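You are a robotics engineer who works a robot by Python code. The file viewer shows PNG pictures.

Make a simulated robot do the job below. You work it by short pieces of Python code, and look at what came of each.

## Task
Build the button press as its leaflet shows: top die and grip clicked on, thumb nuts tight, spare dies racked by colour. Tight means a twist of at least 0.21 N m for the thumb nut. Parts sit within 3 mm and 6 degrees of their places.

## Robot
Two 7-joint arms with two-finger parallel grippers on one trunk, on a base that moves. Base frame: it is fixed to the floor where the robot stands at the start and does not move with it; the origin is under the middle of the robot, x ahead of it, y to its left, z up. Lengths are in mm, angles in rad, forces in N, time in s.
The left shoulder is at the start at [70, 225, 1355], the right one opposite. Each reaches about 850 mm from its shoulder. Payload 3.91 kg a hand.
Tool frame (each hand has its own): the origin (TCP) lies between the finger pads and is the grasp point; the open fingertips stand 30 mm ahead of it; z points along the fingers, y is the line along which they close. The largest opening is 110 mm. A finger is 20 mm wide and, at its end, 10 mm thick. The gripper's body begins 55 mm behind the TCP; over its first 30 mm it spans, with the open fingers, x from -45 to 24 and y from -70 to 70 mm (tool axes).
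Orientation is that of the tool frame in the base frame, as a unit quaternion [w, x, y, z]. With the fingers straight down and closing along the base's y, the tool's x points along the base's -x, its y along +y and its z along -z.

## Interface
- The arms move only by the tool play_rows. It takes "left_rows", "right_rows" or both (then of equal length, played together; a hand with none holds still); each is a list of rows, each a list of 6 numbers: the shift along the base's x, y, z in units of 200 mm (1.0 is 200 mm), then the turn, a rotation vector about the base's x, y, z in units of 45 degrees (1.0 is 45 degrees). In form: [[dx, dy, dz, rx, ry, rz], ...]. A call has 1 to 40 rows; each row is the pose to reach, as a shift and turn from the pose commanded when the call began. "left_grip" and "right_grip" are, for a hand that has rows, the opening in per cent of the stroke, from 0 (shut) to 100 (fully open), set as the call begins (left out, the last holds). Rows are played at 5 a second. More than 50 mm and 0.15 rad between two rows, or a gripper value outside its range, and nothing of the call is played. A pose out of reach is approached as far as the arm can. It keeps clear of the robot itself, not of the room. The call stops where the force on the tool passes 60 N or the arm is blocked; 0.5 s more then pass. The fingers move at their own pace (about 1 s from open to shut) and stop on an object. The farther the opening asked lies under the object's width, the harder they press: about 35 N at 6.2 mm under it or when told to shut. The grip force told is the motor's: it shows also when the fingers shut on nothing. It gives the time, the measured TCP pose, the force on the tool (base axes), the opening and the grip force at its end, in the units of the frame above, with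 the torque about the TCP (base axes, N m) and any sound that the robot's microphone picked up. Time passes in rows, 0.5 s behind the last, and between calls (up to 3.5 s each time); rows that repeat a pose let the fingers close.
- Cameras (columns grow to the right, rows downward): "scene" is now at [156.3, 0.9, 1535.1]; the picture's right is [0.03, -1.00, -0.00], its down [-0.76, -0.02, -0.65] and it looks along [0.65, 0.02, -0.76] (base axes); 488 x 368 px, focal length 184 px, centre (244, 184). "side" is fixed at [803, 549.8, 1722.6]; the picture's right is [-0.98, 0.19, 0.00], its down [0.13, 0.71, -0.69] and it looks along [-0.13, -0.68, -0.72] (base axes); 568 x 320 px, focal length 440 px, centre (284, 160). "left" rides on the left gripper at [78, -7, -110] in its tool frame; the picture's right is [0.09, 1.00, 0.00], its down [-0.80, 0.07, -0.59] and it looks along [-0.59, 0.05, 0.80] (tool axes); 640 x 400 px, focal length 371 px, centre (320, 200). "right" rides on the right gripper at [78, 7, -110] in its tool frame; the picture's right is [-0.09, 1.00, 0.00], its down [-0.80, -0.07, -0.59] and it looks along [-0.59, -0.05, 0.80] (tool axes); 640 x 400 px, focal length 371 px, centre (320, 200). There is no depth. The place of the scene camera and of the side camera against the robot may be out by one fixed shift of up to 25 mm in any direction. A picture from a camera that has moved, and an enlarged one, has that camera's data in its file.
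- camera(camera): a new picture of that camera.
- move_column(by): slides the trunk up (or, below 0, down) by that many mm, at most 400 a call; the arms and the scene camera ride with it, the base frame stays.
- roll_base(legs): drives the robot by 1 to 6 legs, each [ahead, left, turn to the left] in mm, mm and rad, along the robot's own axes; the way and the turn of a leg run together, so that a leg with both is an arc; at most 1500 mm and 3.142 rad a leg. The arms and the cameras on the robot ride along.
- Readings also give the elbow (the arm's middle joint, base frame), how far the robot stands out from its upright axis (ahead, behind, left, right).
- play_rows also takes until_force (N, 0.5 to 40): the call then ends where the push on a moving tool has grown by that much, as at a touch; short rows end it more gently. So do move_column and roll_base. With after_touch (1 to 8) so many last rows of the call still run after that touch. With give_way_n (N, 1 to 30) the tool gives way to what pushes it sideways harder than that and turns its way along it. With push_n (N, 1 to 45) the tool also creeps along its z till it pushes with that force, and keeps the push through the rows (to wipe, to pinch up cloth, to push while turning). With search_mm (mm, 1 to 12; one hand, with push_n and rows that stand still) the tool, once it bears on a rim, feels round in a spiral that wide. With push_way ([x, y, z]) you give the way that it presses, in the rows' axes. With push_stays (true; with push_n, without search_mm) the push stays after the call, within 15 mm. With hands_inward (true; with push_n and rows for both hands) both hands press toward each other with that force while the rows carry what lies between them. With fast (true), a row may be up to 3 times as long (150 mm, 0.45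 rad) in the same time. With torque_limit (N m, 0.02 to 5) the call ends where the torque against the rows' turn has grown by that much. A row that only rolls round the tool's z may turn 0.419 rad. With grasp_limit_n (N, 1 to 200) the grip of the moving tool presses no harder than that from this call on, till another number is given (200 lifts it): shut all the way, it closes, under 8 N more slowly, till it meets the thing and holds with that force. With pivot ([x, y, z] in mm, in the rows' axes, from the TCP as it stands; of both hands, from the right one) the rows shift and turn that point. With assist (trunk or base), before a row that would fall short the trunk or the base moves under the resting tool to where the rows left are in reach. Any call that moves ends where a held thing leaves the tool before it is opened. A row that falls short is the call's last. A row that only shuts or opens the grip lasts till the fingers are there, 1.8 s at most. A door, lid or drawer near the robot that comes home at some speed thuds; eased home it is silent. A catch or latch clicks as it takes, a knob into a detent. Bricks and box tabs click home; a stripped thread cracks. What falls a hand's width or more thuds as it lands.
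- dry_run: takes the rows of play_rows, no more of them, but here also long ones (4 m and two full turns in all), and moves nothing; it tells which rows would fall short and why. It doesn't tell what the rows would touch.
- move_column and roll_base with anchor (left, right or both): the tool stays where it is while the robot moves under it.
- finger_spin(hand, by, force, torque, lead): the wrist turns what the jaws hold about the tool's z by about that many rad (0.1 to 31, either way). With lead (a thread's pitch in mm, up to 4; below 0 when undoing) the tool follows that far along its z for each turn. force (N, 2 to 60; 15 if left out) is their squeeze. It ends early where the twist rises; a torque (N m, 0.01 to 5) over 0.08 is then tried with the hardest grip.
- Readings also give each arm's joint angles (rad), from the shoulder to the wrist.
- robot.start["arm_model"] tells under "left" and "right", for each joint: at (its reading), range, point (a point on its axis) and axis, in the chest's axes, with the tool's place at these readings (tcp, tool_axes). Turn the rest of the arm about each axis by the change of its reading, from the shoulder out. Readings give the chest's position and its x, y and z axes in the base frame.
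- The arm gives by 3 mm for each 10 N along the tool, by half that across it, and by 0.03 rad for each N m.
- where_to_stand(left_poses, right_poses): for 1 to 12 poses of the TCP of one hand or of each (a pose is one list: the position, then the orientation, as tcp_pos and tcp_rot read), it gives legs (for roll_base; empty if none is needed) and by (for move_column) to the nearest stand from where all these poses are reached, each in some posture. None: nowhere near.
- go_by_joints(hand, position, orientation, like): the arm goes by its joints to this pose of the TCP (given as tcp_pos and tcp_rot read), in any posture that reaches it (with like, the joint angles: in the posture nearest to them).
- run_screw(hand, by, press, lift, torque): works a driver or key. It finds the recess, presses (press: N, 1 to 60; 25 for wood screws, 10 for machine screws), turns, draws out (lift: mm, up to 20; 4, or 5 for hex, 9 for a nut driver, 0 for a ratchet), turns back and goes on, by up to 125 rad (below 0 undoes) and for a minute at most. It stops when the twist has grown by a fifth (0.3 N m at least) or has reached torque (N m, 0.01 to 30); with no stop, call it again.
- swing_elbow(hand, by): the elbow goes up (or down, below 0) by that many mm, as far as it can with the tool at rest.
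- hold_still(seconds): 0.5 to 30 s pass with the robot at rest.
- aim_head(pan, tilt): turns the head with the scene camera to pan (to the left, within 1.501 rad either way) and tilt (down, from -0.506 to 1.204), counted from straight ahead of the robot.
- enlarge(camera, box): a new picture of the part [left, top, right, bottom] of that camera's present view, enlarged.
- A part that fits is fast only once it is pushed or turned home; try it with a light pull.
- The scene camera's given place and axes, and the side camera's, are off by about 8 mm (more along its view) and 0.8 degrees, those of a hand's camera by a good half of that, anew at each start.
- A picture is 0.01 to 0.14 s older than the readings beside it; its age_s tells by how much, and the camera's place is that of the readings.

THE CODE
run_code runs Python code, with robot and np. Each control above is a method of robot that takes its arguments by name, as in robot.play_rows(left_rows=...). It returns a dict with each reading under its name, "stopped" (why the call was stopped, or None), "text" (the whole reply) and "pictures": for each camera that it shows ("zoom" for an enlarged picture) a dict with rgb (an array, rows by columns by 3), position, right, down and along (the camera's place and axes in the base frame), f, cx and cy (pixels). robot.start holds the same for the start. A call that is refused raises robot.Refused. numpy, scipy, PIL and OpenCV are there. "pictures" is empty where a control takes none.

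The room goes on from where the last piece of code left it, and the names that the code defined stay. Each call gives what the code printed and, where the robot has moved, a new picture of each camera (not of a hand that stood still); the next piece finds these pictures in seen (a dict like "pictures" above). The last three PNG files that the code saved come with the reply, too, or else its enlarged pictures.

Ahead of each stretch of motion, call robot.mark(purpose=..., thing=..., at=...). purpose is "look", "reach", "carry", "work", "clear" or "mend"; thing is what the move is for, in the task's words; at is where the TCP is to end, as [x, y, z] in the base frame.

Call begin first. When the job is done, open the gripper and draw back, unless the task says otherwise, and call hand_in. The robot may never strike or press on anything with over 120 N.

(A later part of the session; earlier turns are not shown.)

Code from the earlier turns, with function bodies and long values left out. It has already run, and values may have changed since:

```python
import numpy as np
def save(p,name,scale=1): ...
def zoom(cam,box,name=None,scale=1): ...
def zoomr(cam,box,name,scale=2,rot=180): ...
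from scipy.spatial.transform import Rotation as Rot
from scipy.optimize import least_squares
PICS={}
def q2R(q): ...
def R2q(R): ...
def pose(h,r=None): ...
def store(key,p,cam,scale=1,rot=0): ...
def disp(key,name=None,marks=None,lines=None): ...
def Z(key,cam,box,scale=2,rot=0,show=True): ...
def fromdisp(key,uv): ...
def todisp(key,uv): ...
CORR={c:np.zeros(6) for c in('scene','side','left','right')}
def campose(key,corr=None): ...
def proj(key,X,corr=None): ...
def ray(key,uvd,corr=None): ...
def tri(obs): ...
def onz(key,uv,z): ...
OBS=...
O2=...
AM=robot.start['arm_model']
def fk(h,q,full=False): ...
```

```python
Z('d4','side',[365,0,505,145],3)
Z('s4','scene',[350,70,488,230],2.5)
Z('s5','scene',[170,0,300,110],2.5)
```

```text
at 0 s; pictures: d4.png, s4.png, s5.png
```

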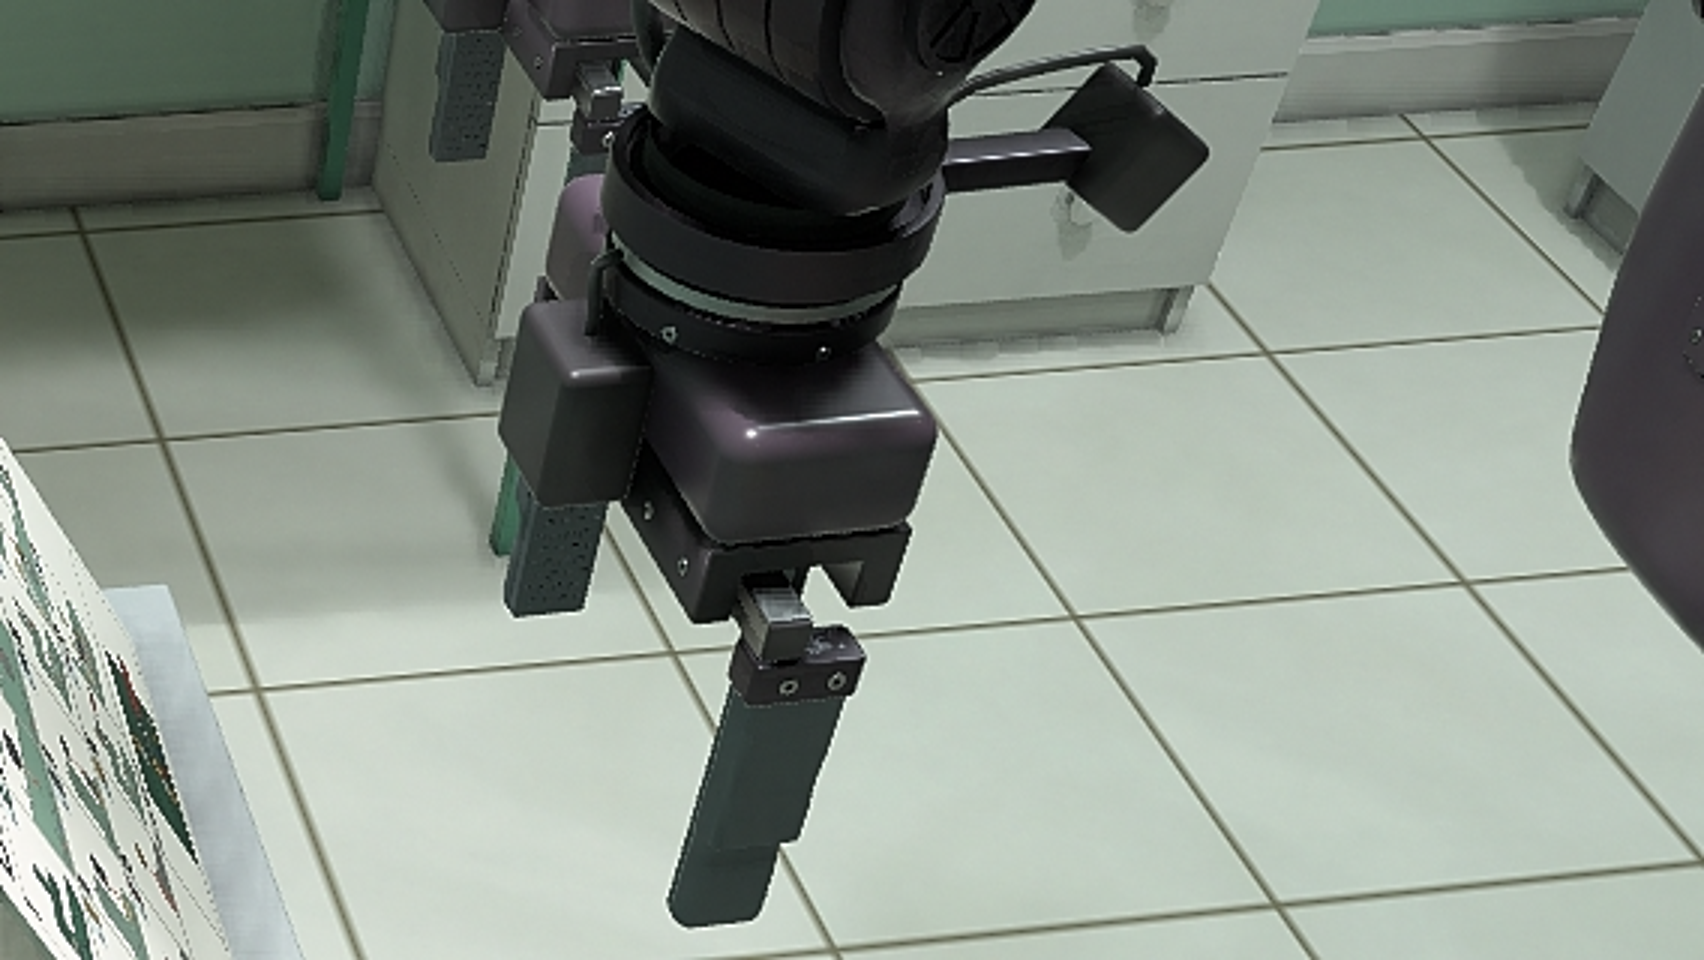

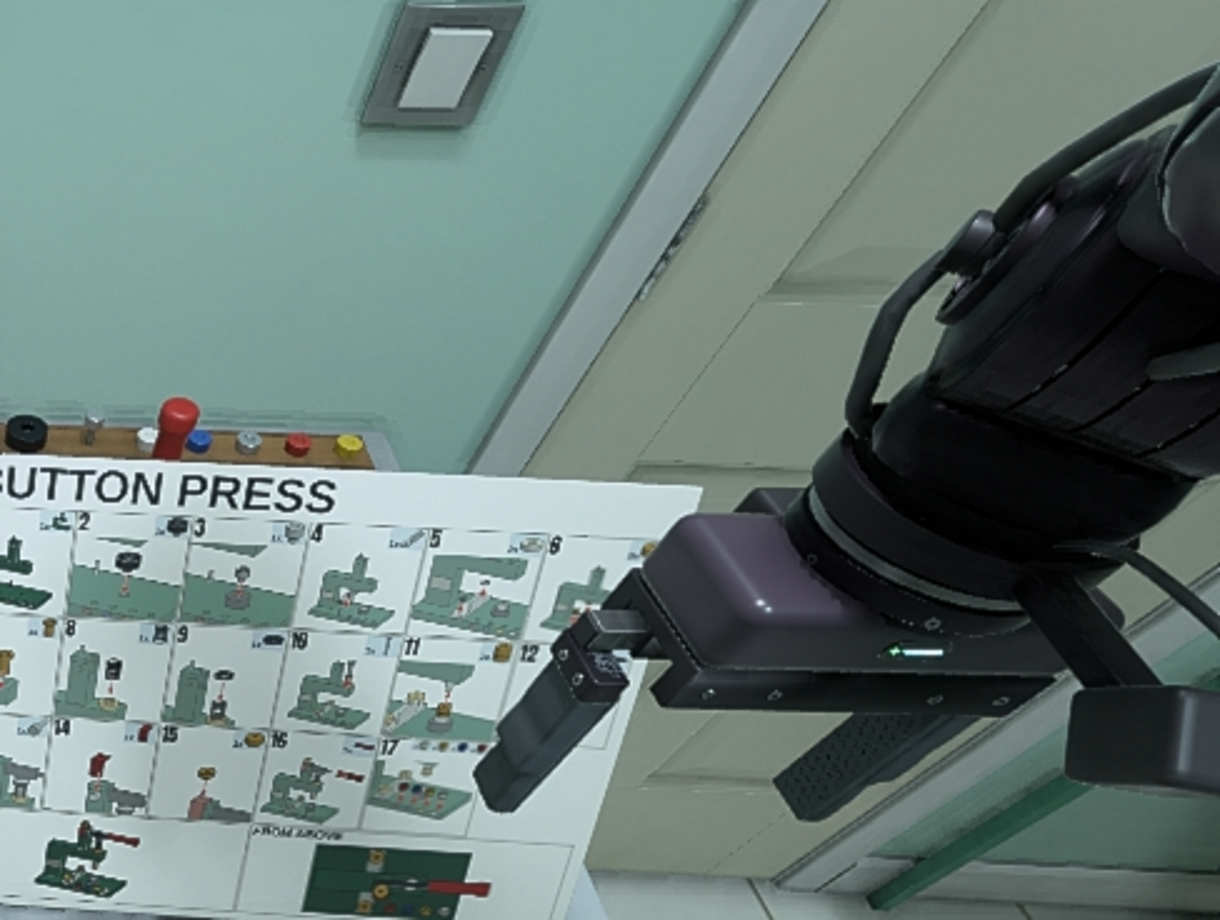

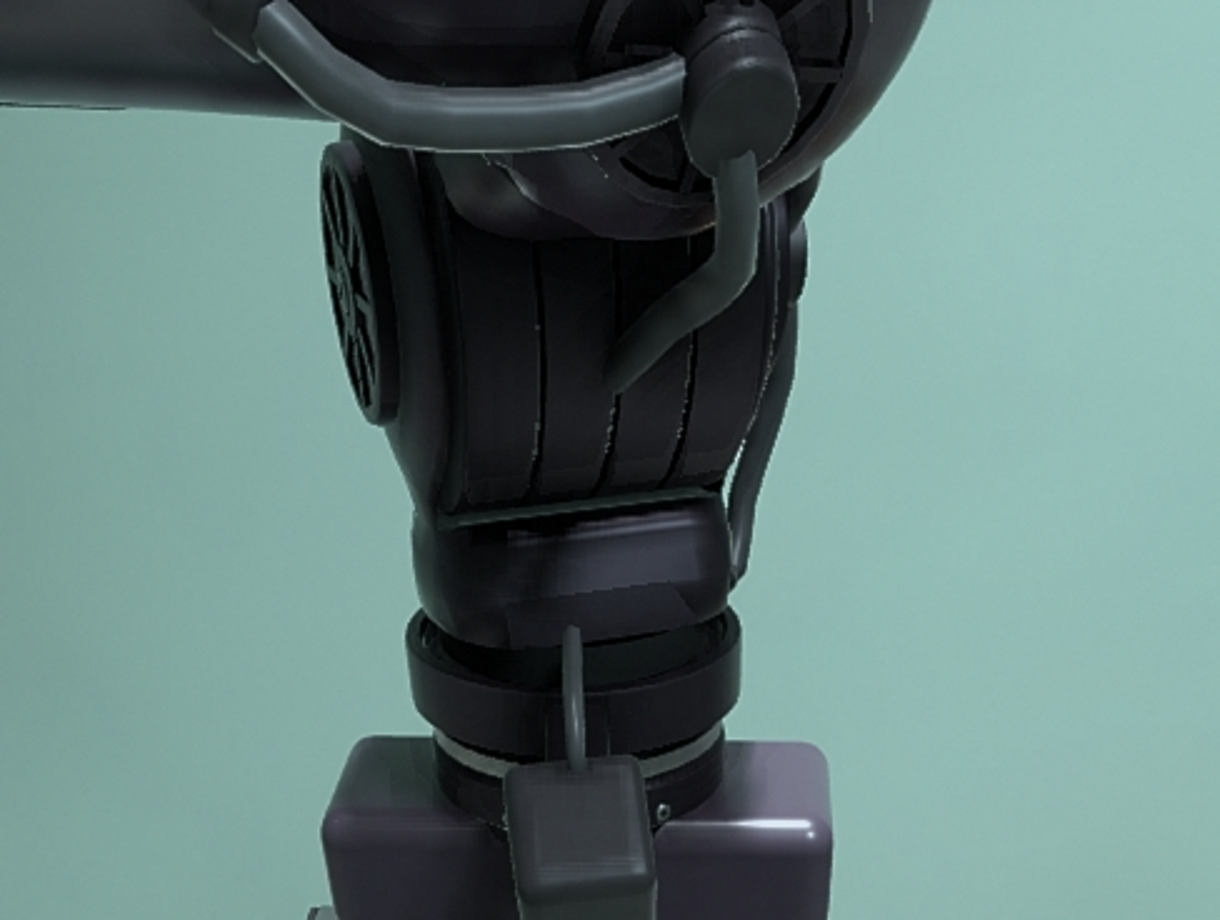

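```python
Z('l2','left',[130,100,530,350],2.4)
Z('r2','right',[130,80,530,330],2.4)
for k,h in(('l2','left'),('r2','right')):
    p,R=pose(h)
    L=[[p+R@np.array(v) for v in[(10,s*55,-40),(10,s*55,30),(-10,s*55,30),(-10,s*55,-40)]] for s in(1,-1)]
    disp(k,lines=L)
    d=PICS[k]; print(h,(np.array(d['position'])-p)@R, np.array([d['right'],d['down'],d['along']])@R)
p,R=pose('left')
L=[[p+R@np.array(v) for v in[(10,s*55,-40),(10,s*55,30),(-10,s*55,30),(-10,s*55,-40)]] for s in(1,-1)]
disp('s2',lines=L)
```

```text
left [  77.1   -5.  -108.6] [[ 0.09  1.   -0.  ]
 [-0.8   0.07 -0.59]
 [-0.59  0.05  0.8 ]]
right [  78.7     4.02 -109.99] [[-0.09  1.    0.  ]
 [-0.8  -0.07 -0.59]
 [-0.59 -0.05  0.8 ]]
at 0 s; pictures: l2.png, r2.png, s2.png
```

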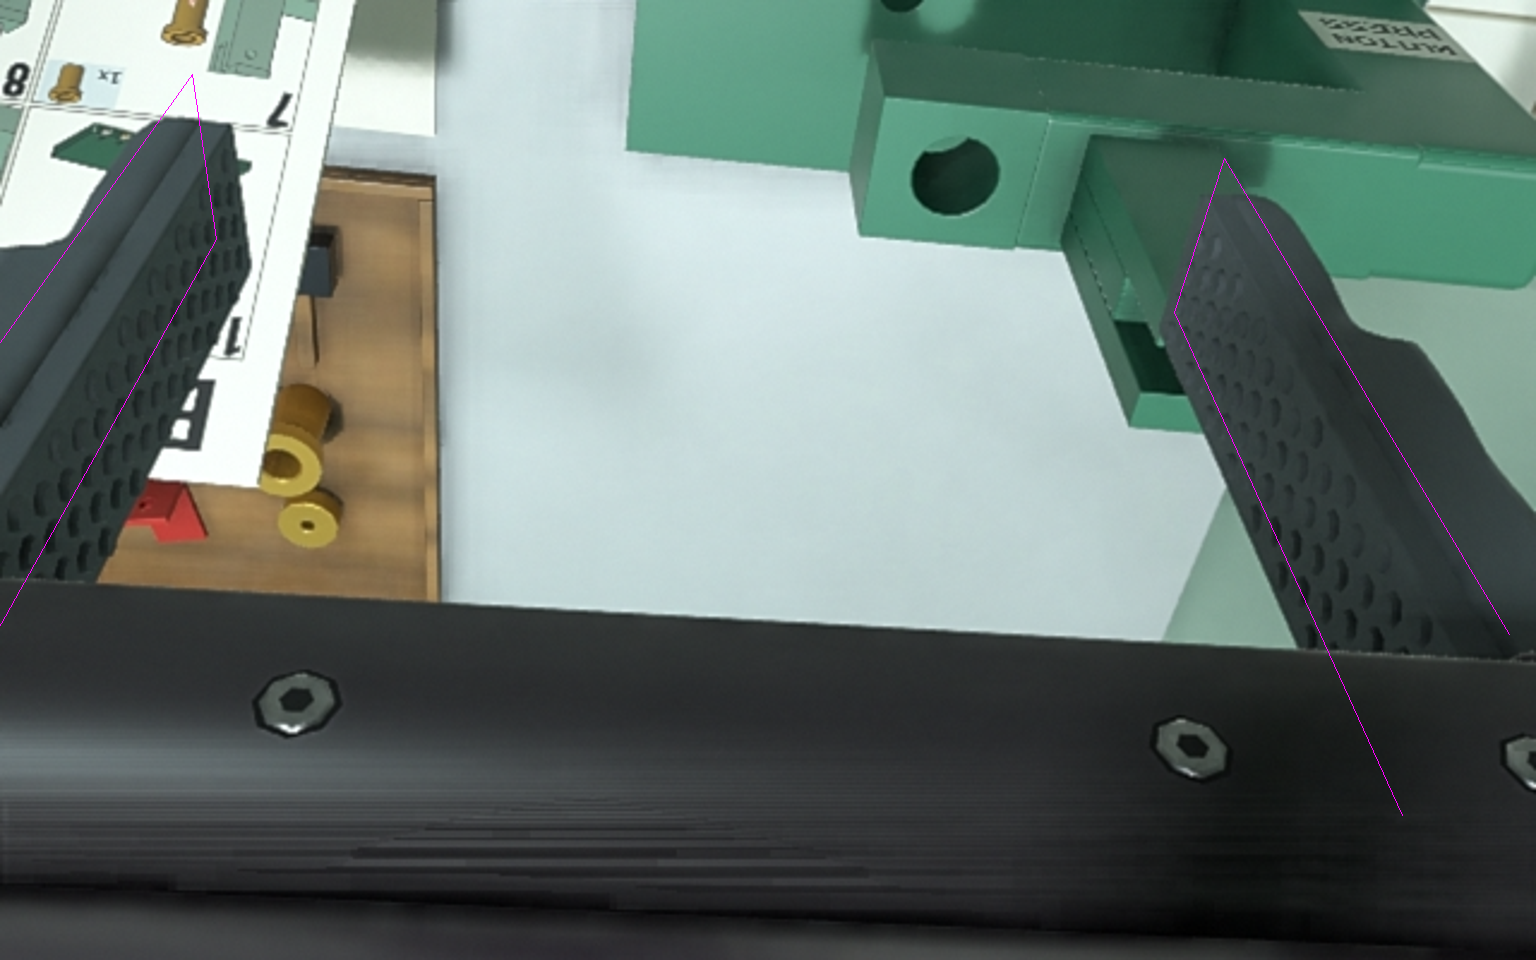

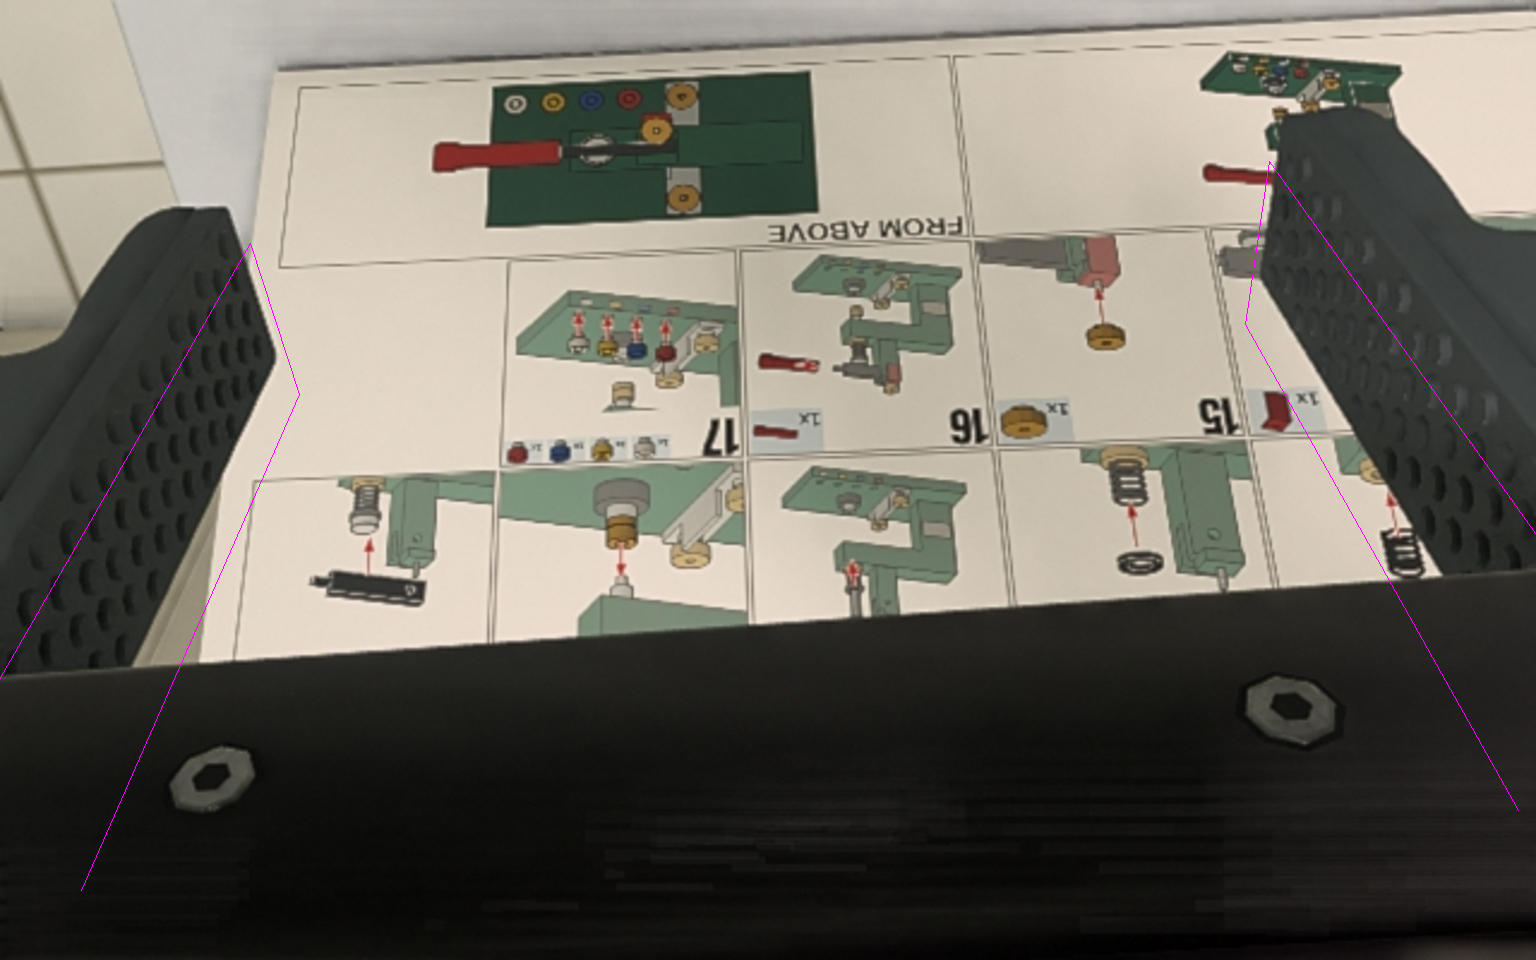

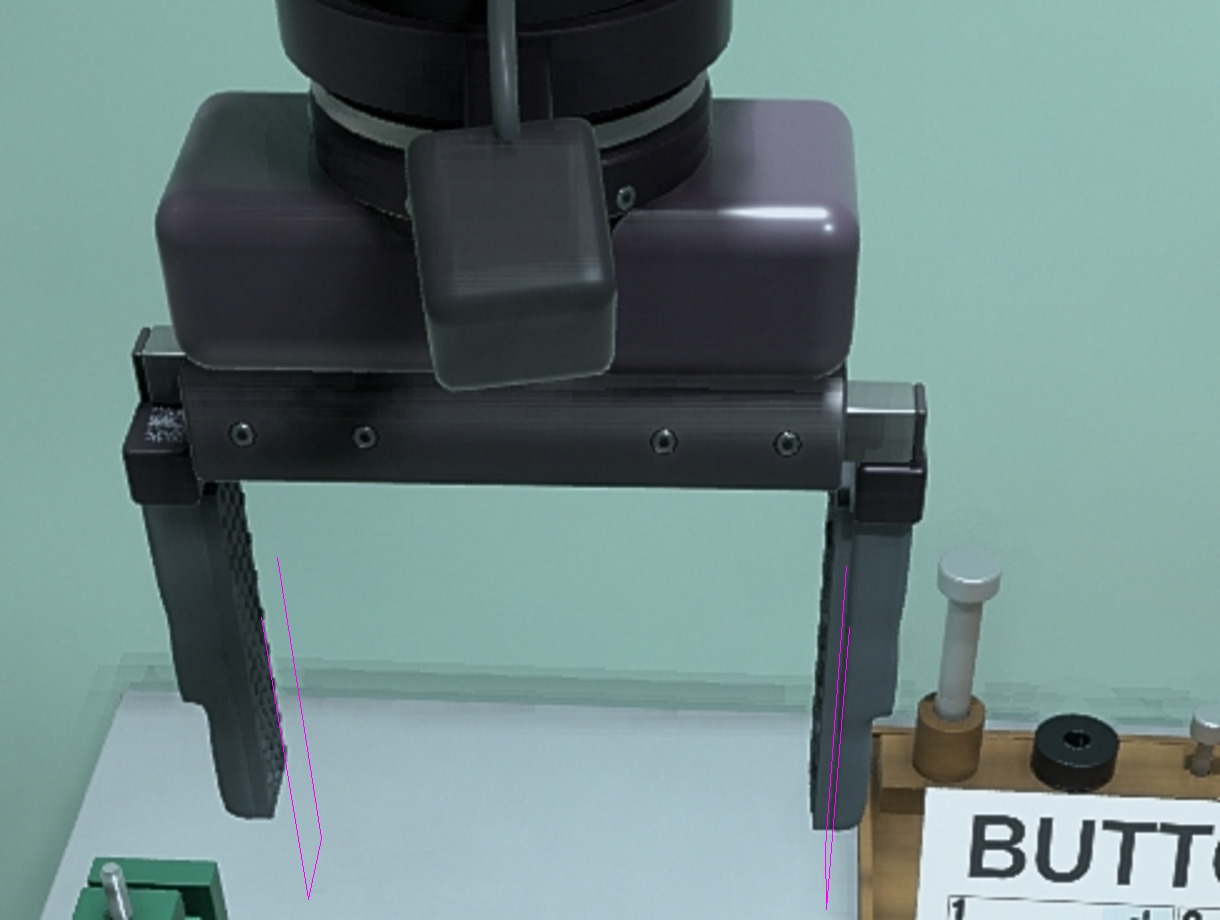

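```python
def Rz(a): return Rot.from_rotvec([0,0,a]).as_matrix()
# frame model: local axes a (to back, ~+x), b (toward column, ~+y), c up; origin ram axis on base top
FP=dict(x0=600,y0=102,z0=900,yaw=-0.026,hw=72,bR=-88,bL=185,ht=140,hb=105,aw=22,ra=-50,rb0=32,rdb=33,sa=50,sb=80,sh=25,fw=17,fb0=40,fb1=80,fh=225,ta=-18,tb=62,th=255,bt=16)
def FM(P):
    m=dict(baseFR=(-P['hw'],P['bR'],0),baseBR=(P['hw'],P['bR'],0),baseFL=(-P['hw'],P['bL'],0),baseFRlow=(-P['hw'],P['bR'],-P['bt']),hole=(0,0,0),armhole=(0,0,P['ht']),
     armBR=(P['aw'],-P['aw'],P['ht']),armFR=(-P['aw'],-P['aw'],P['ht']),armFRlow=(-P['aw'],-P['aw'],P['hb']),armBL=(P['aw'],P['aw'],P['ht']),armBRlow=(P['aw'],-P['aw'],P['hb']),
     studF=(-P['sa'],P['sb'],P['sh']),studB=(P['sa'],P['sb'],P['sh']),studT=(P['ta'],P['tb'],P['th']),forkBR=(P['fw'],P['fb0'],P['fh']),forkBL=(P['fw'],P['fb1'],P['fh']),
     towFR=(-P['fw'],P['fb0'],P['ht']),towBL=(P['fw'],P['fb1'],P['ht']),towFL=(-P['fw'],P['fb1'],P['ht']),towBR=(P['fw'],P['fb0'],P['ht']))
    for i in range(4): m['rack%d'%i]=(P['ra'],P['rb0']-i*P['rdb'],0)
    return m
def F2W(v,P=None):
    P=P or FP; return np.array([P['x0'],P['y0'],P['z0']])+np.array(v,float)@Rz(P['yaw']).T
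def W2F(X,P=None):
    P=P or FP; return (np.array(X,float)-np.array([P['x0'],P['y0'],P['z0']]))@Rz(P['yaw'])
OBS['studB']=[('d0',(661,779))]; OBS['baseFRlow']=[('s0',(1069,877)),('l0',(1113,747))]
OBS['towFR']=[('s0',(620,380)),('l0',(664,318))]; OBS['towBR']=[('s0',(641,289)),('l0',(696,207))]
OBS['towBL']=[('d0',(866,483))]; OBS['towFL']=[('d0',(1025,460))]; OBS['armBRlow']=[('d0',(735,228)),('s0',(853,381)),('l0',(915,281))]
FREE={'ramtop':[('s1',(209,301)),('d1',(122,214))],'holdertop':[('s1',(328,496)),('d1',(218,282))],
'yellow':[('s1',(1048,526)),('d2',(286,135)),('l1',(1283,161))],'red':[('s1',(936,522)),('d2',(281,252))],'grey':[('s1',(824,518)),('d2',(272,376))],'blue':[('s1',(712,515)),('d2',(266,505))],
'pintop':[('s1',(479,471)),('d2',(232,755))],
'leafTL':[('s1',(161,550)),('D',(910,393)),('l1',(340,349))],'leafTR':[('s4',(702,487)),('D',(832,66))],
'leafFL':[('s3',(545,227)),('D',(1079,610))],'leafFR':[('s3',(1087,262)),('r2',(278,69))],
'nut1':[('d1',(613,434)),('l1',(269,293))],'washer1':[('d2',(490,269)),('l1',(1190,305))],
'trayFL':[('d1',(1452,586)),('l1',(90,773))],'bush':[('d1',(879,319)),('l1',(307,379))],
'capFR':[('s0',(535,160)),('d0',(1110,66))],'capFL':[('s0',(425,153)),('d0',(1146,177))],'capBL':[('s0',(446,93)),('d0',(1031,190))],'capBR':[('s0',(555,96)),('d0',(996,79))],
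'bscr1':[('s3',(518,709)),('d3',(374,653))],'bscr2':[('s3',(611,786)),('d3',(414,469))],'tabFR':[('s3',(1156,306)),('D',(995,265))],
}
pL,RL=pose('left'); pR,RR=pose('right')
KNOWN=[('l2',(231,125),pL+RL@[10,-55.1,30]),('l2',(251,267),pL+RL@[-10,-55.1,30]),('l2',(1206,197),pL+RL@[10,55.1,30]),('l2',(1161,322),pL+RL@[-10,55.1,30]),
('r2',(228,209),pR+RR@[10,-55,30]),('r2',(276,356),pR+RR@[-10,-55,30]),('r2',(1281,117),pR+RR@[10,55,30]),('r2',(1261,273),pR+RR@[-10,55,30]),
('s2',(272,817),pL+RL@[10,55.1,30]),('s2',(287,750),pL+RL@[-10,55.1,30]),('s2',(812,828),pL+RL@[10,-55.1,30]),
('d4',(505,616),pL+RL@[-10,-55.1,30]),('d4',(585,609),pL+RL@[10,-55.1,30]),('d4',(432,162),pR+RR@[-10,-55,30]),('d4',(487,157),pR+RR@[10,-55,30]),
('s4',(803,822),pR+RR@[10,-55,30]),('s4',(772,783),pR+RR@[-10,-55,30])]
def BA0():
    keys=list(FP); cams=list(CORR); fk_=list(FREE)
    x0=np.concatenate([[FP[k] for k in keys]]+[CORR[c] for c in cams]+[tri(FREE[k])[0] for k in fk_])
    def unp(x):
        P=dict(zip(keys,x)); n=len(keys); C={c:x[n+6*i:n+6*i+6] for i,c in enumerate(cams)}; n+=24
        return P,C,{k:x[n+3*i:n+3*i+3] for i,k in enumerate(fk_)}
    def e(k,uv,X,C,sig=0.25):
        d=PICS[k]; dist=np.linalg.norm(X-d['position'])
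        s=np.hypot(1.5/d['scale'],sig*d['f']/dist)
        return (proj(k,X,C)-fromdisp(k,uv))/s
    def res(x,v=False):
        P,C,X=unp(x); m=FM(P); r=[]
        for n,o in OBS.items():
            for k,uv in o:
                r.append(e(k,uv,F2W(m[n],P),C))
                if v and abs(r[-1]).max()>2: print(n,k,r[-1])
        for n,o in FREE.items():
            for k,uv in o:
                r.append(e(k,uv,X[n],C,0.4))
                if v and abs(r[-1]).max()>2: print(n,k,r[-1])
        for k,uv,W in KNOWN:
            r.append(e(k,uv,W,C,0.7 if PICS[k]['cam'] in('left','right') else 1.5))
            if v: print('known',k,r[-1])
        for c in cams: r.append(C[c]/(np.array([15]*3+[.012]*3) if c in('scene','side') else np.array([4]*3+[.008]*3)))
        r.append((x[:len(keys)]-x0[:len(keys)])/100)
        return np.concatenate(r)
    s=least_squares(res,x0,loss='soft_l1',x_scale='jac'); res(s.x,True); return unp(s.x)
P,C,X=BA0(); FP.update(P); CORR.update(C)
print({k:round(float(v),3 if k=='yaw' else 1) for k,v in FP.items()})
for c in C: print(c,C[c][:3],np.degrees(C[c][3:]))
for k in X: print(k,X[k],W2F(X[k]) if 'cap' in k else '')
```

```text
towBR s0 [0.09 2.13]
known l2 [ 0.15 -0.67]
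known l2 [0.3  1.07]
known l2 [-0.26 -0.89]
known l2 [-0.34  2.1 ]
known r2 [-0.17 -1.31]
known r2 [0.59 0.58]
known r2 [ 0.23 -0.69]
known r2 [-0.74  1.79]
known s2 [-0.02 -0.04]
known s2 [-0.16  0.8 ]
known s2 [-0.06 -0.07]
known d4 [ 1.46 -0.37]
known d4 [ 0.12 -0.51]
known d4 [0.21 0.21]
known d4 [-0.61  0.35]
known s4 [-0.37  0.62]
known s4 [ 0.44 -0.62]
{'x0': 600.5, 'y0': 102.9, 'z0': 887.2, 'yaw': -0.027, 'hw': 73.8, 'bR': -93.2, 'bL': 187.7, 'ht': 139.4, 'hb': 100.0, 'aw': 22.1, 'ra': -53.6, 'rb0': 28.3, 'rdb': 33.7, 'sa': 53.8, 'sb': 74.4, 'sh': 24.7, 'fw': 17.2, 'fb0': 35.0, 'fb1': 70.1, 'fh': 225.0, 'ta': -17.8, 'tb': 52.8, 'th': 251.5, 'bt': 20.3}
scene [ 2.88 15.56 17.19] [ 0.14  0.23 -0.  ]
side [ 6.12  7.12 16.31] [-0.19  0.07 -0.74]
left [-0.72 -2.64 -9.67] [-0.   -0.1   0.42]
right [0.37 2.57 5.1 ] [-0.46  0.1   0.14]
ramtop [ 958.22 -114.79  994.98] 
holdertop [ 957.59 -174.73  904.52] 
yellow [ 948.76 -468.95  902.45] 
red [ 949.71 -423.43  902.54] 
grey [ 951.62 -378.24  902.1 ] 
blue [ 952.58 -332.69  902.14] 
pintop [ 955.55 -233.89  920.31] 
leafTL [ 641.82  -66.16 1125.52] 
leafTR [ 622.05 -481.5  1126.62] 
leafFL [492.85 -61.51 869.92] 
leafFR [ 473.12 -472.95  873.94] 
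nut1 [ 875.88 -130.92  888.01] 
washer1 [ 902.21 -435.85  879.41] 
trayFL [700.73 -68.51 874.84] 
bush [ 815.6 -130.   916. ] 
capFR [ 571.76  142.79 1121.41] [-29.81  39.09 234.25]
capFL [ 573.23  169.75 1121.74] [-29.08  66.07 234.58]
capBL [ 595.77  168.97 1121.51] [ -6.53  65.92 234.35]
capBR [ 594.96  142.02 1121.49] [ -6.6   38.94 234.33]
bscr1 [221.56 -67.03 270.24] 
bscr2 [ 160.01 -164.49  270.62] 
tabFR [ 444.01 -516.69  864.72]
at 0 s; pictures: none, as the robot has not moved
```

```python
def boxlines(lo,hi,T=lambda v:v):
    c=[np.array([x,y,z],float) for x in(lo[0],hi[0]) for y in(lo[1],hi[1]) for z in(lo[2],hi[2])]
    E=[(0,1),(2,3),(4,5),(6,7),(0,2),(1,3),(4,6),(5,7),(0,4),(1,5),(2,6),(3,7)]
    return [[T(c[a]),T(c[b])] for a,b in E]
def circ(c,r,ax=(0,0,1),n=36):
    ax=np.array(ax,float);ax/=np.linalg.norm(ax); e1=np.cross(ax,[1,0,0] if abs(ax[0])<.9 else [0,1,0]); e1/=np.linalg.norm(e1); e2=np.cross(ax,e1)
    t=np.linspace(0,2*np.pi,n+1); return np.array(c,float)+r*(np.outer(np.cos(t),e1)+np.outer(np.sin(t),e2))
def camT(h):
    s=1 if h=='left' else -1
    Rc=np.array([[0.09*s,1,0],[-.8,.07*s,-.59],[-.59,.05*s,.8]]).T; U,_,Vt=np.linalg.svd(Rc)
    return np.array([78,-7*s,-110.]),U@Vt
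T=lambda v:pL+RL@v
pc,Rc=camT('left')
L=boxlines((-22,-55,-72),(22,55,-55),T)+boxlines((-24,-56,-103),(24,56,-72),T)+boxlines((-45,-20,-105),(-24,20,-62),T)+boxlines((-10,55,-50),(10,65,30),T)
L+=boxlines((-14,-14,-28),(14,14,0),lambda v:T(pc+Rc@v))+[[T(v) for v in circ((0,0,-130),35)]]
disp('d4',lines=L); disp('s2',lines=L); disp('s5',lines=L+[[T(v) for v in circ((0,0,-190),42)]])
```

```text
at 0 s; pictures: d4.png, s2.png, s5.png
```

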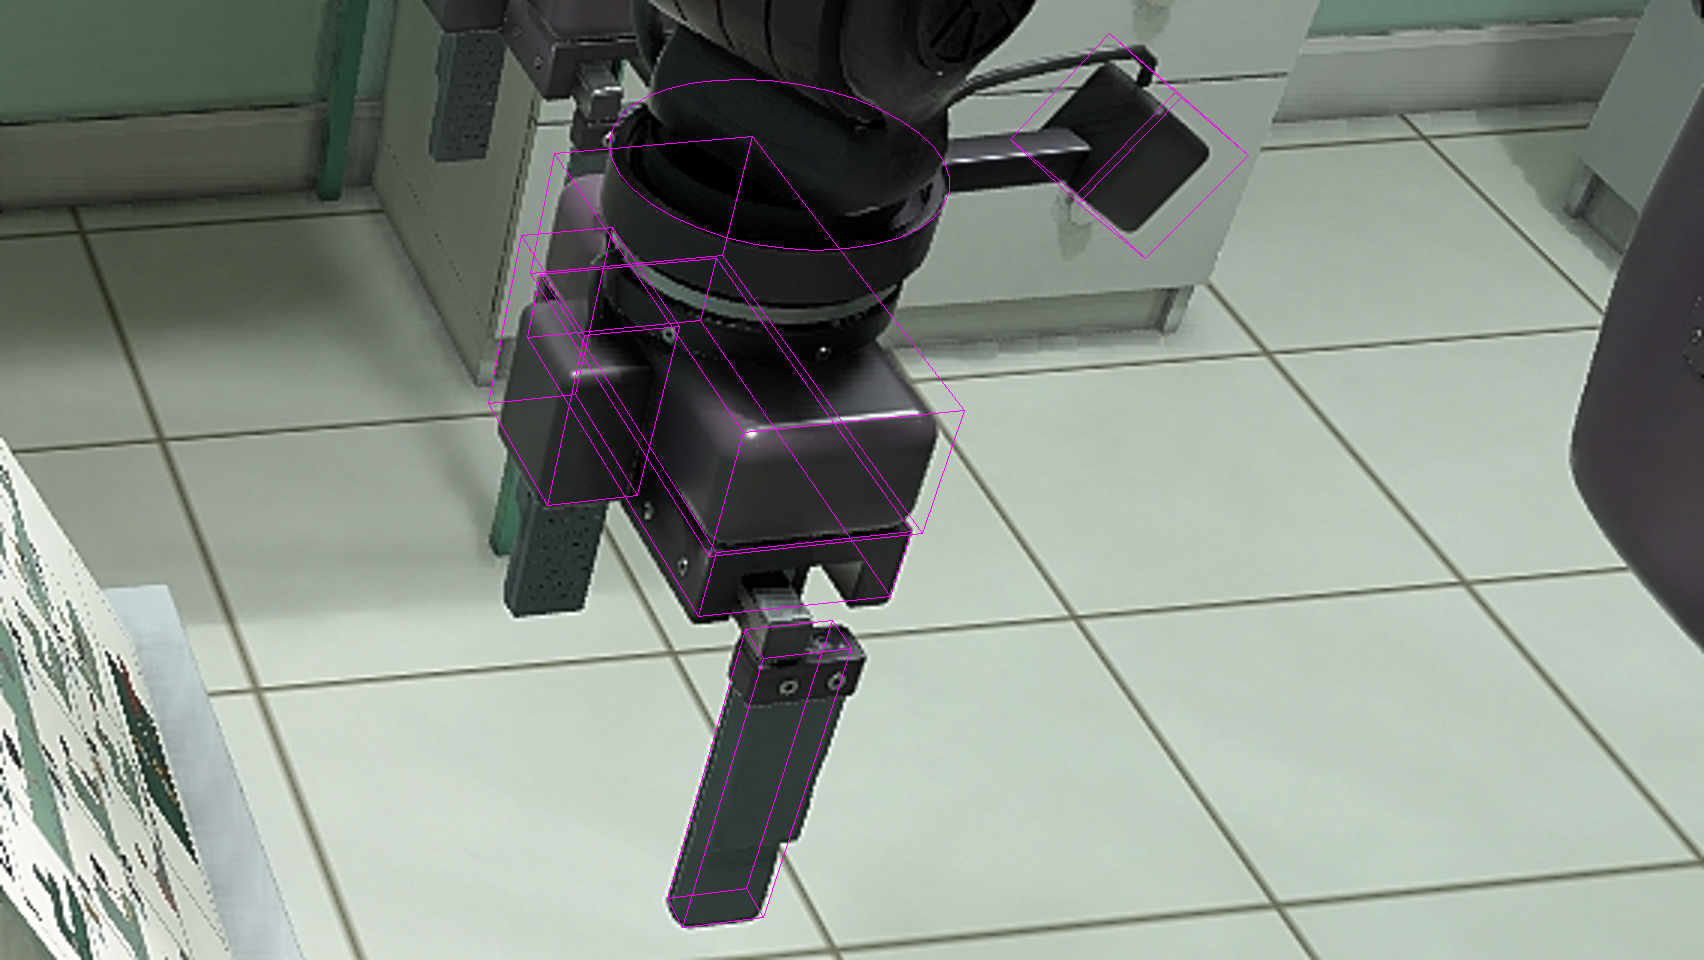

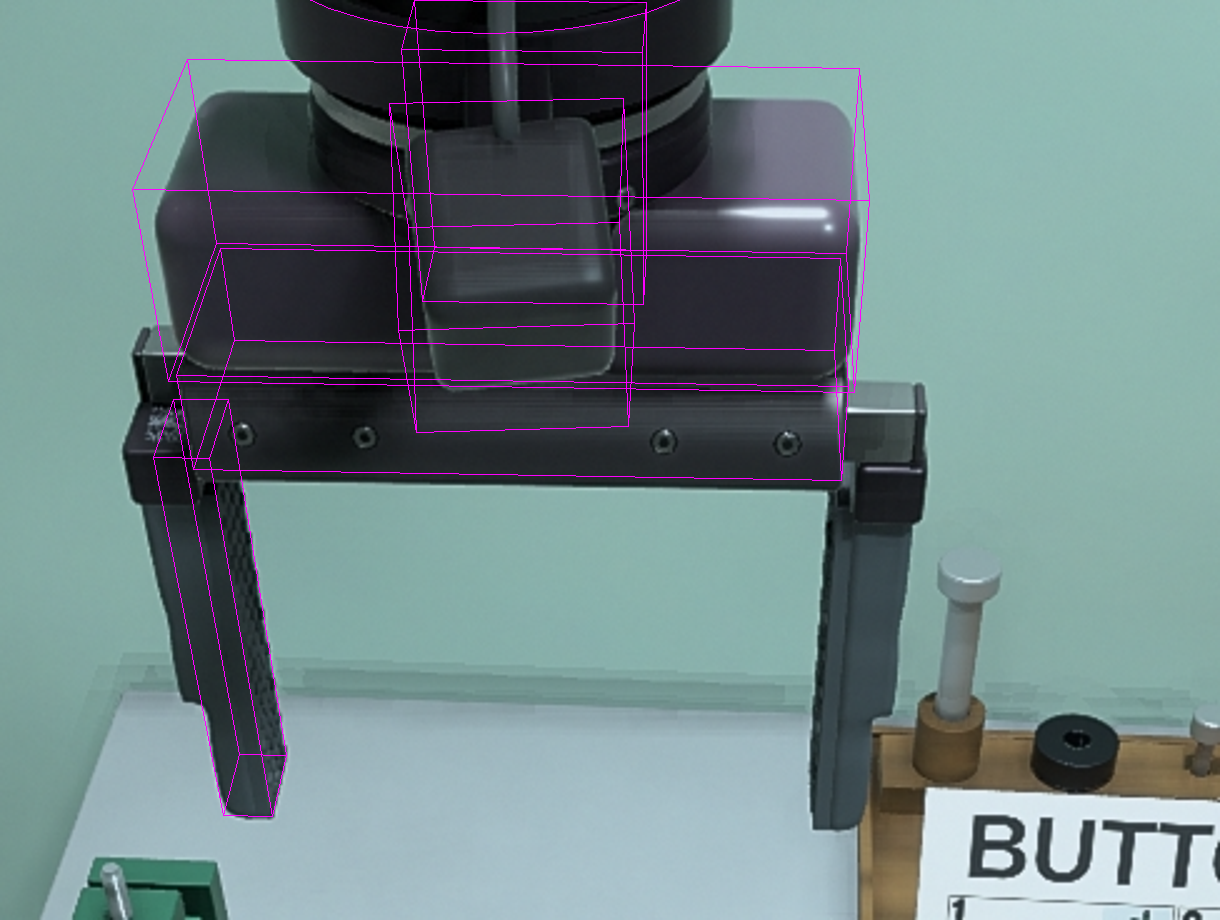

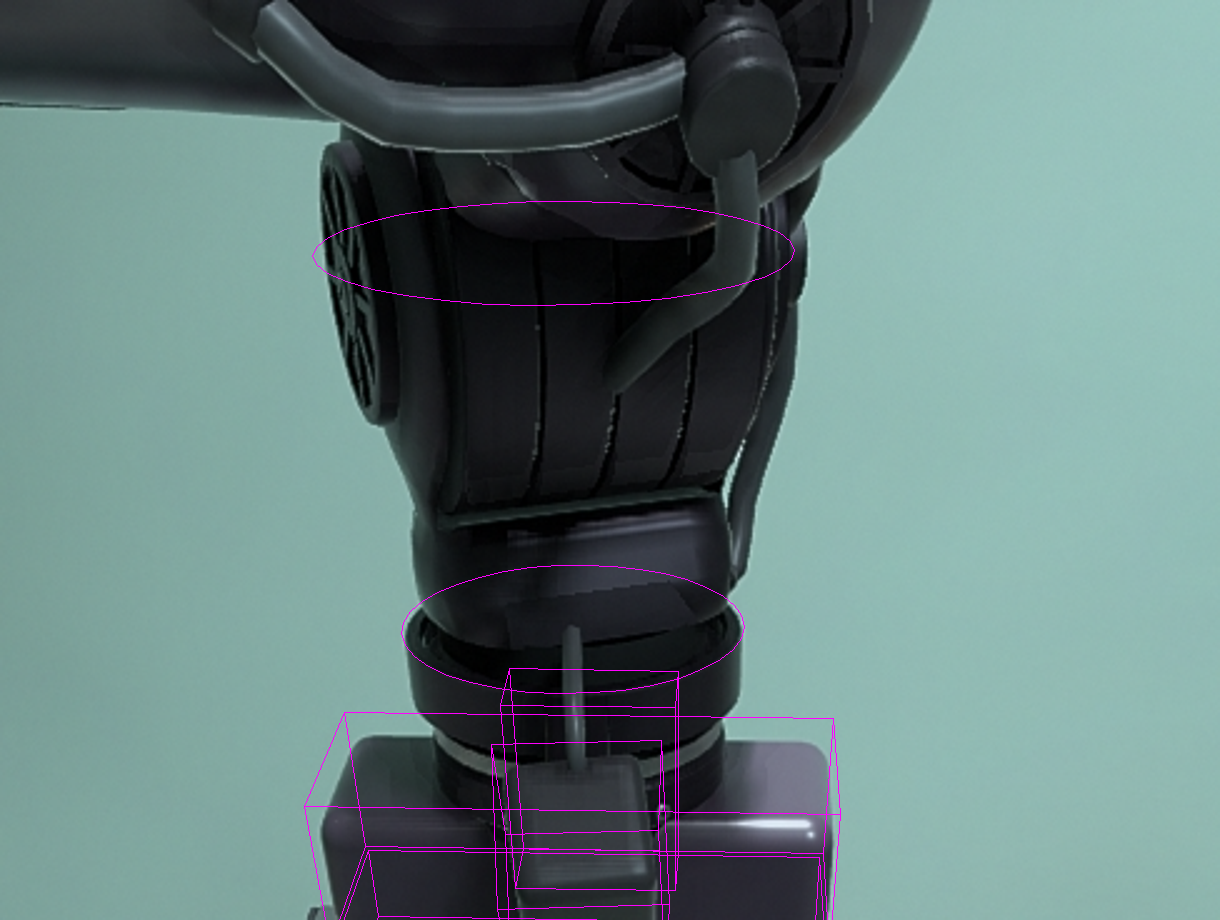

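```python
import time
zt=872.
def size(key,a,b,z): return np.linalg.norm(onz(key,a,z)-onz(key,b,z))
def height(key,top,bot,zb):
    B=onz(key,bot,zb); p,v=ray(key,top)
    t=np.linalg.lstsq(np.array([v,[0,0,-1]]).T,B-p,rcond=None)[0]; return t[1]
for n,key,c,l,r,z in [('nut1','d1',(613,434),(552,438),(677,430),888),('nut2','d2',(1101,655),(1043,659),(1159,651),888),('nut3','d2',(1215,91),(1163,95),(1268,87),888),
 ('wash1','d2',(490,269),(454,271),(527,267),878),('wash2','d2',(725,270),(688,272),(762,268),878),('spring','d2',(1007,201),(957,204),(1057,198),908),('topdie','d2',(1164,209),(1121,212),(1207,206),896),
 ('ring','d2',(1221,508),(1156,512),(1286,504),877),('bush','d1',(879,319),(799,324),(957,314),916),('holder','d1',(218,282),(125,288),(311,276),904),('grey','d2',(272,376),(226,379),(319,373),902),
 ('ram','d1',(122,214),(48,218),(195,210),995),('pin','d2',(232,755),(190,758),(274,752),920),('grip','d2',(513,368),(440,372),(587,364),985),('white','d2',(259,643),(209,646),(309,640),902)]:
    print(n,onz(key,c,z),round(size(key,l,r,z),1))
print('fence holes',onz('d1',(832,153),879),onz('d2',(842,544),879),'corners',onz('d1',(774,211),879),onz('d1',(902,197),879),onz('d2',(778,508),879),onz('d2',(900,495),879))
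print('fence th',height('d1',(902,197),(904,216),zt),'wall',height('d2',(919,737),(929,800),879),onz('d2',(929,800),879))
print('lever',[onz('d1',u,892) for u in[(1220,423),(1326,410),(1177,91),(1277,81),(1266,361)]])
print('keeper',[onz('d1',u,875) for u in[(488,228),(510,298),(667,266)]],height('d1',(651,185),(667,268),zt))
print('bush h',height('d1',(879,319),(895,440),zt),'topdie',height('d2',(1164,209),(1168,264),zt),'spring',height('d2',(1007,201),(1014,286),zt),'grip',height('d2',(513,360),(579,706),zt))
print('gusset',onz('D',(846,556),868),onz('D',(811,358),868))
print(robot.dry_run(right_rows=[[0.5,0,0.3,0,0,0],[3,0,0,0,0,0]]))
print(robot.where_to_stand(right_poses=[[957,-175,930,0,0,1,0],[949,-469,930,0,0,1,0],[600,100,1100,0,0,1,0]]))
```

```text
nut1 [ 875.96 -131.13  888.  ] 27.0
nut2 [ 765.01 -264.94  888.  ] 26.8
nut3 [ 714.02 -464.99  888.  ] 27.4
wash1 [ 902.35 -437.25  878.  ] 18.3
wash2 [ 843.88 -426.97  878.  ] 18.6
spring [ 772.01 -406.18  908.  ] 24.7
topdie [ 733.11 -410.84  896.  ] 21.6
ring [ 730.77 -320.58  877.  ] 31.4
bush [ 815.61 -130.04  916.  ] 33.8
holder [ 957.79 -175.45  904.  ] 40.2
grey [ 951.58 -378.12  902.  ] 22.0
ram [ 958.21 -114.77  995.  ] 28.5
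pin [ 955.74 -234.65  920.  ] 18.0
grip [ 884.43 -276.75  985.  ] 31.4
white [ 953.82 -287.11  902.  ] 22.4
fence holes [ 823.23 -213.77  879.  ] [ 821.71 -321.34  879.  ] corners [ 837.66 -198.08  879.  ] [ 808.37 -197.4   879.  ] [ 836.   -336.37  879.  ] [ 806.73 -335.99  879.  ]
fence th 6.6169620823502475 wall 20.877631026469892 [ 808.1  -234.34  879.  ]
lever [array([ 745.6 , -108.49,  892.  ]), array([ 722.37, -108.15,  892.  ]), array([ 742.73, -207.69,  892.  ]), array([ 719.48, -206.91,  892.  ]), array([ 733.38, -124.06,  892.  ])]
keeper [array([ 902.88, -207.57,  875.  ]), array([ 898.51, -185.47,  875.  ]), array([ 863.  , -189.05,  875.  ])] 28.641652842049773
bush h 41.66659175980714 topdie 18.345188480546835 spring 28.11029817618959 grip 108.25467397248038
gusset [ 666.76 -150.95  868.  ] [ 656.47 -401.1   868.  ]
{'stopped': None, 'text': 'right hand would fall short: row 2 (row 2: joint 2, 5 at its end (1 is at the shoulder); short by 419.0 mm and 0.0 rad; no clear posture reaches the last pose from here; it does with the base 450.0 mm ahead and 0.0 to the left; with assist the robot looks for a place from which the rows are in reach)', 'right hand would fall short': 'row 2 (row 2: joint 2, 5 at its end (1 is at the shoulder); short by 419.0 mm and 0.0 rad; no clear posture reaches the last pose from here; it does with the base 450.0 mm ahead and 0.0 to the left; with assist the robot looks for a place from which the rows are in reach)', 'pictures': {}}
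{'stopped': None, 'text': 'legs: [[150.0, -300.0, 0.0], [0.0, 0.0, 1.571]]\nby: -200.0', 'legs': [[150.0, -300.0, 0.0], [0.0, 0.0, 1.571]], 'by': -200.0, 'pictures': {}}
at 0 s; pictures: scene, side
```

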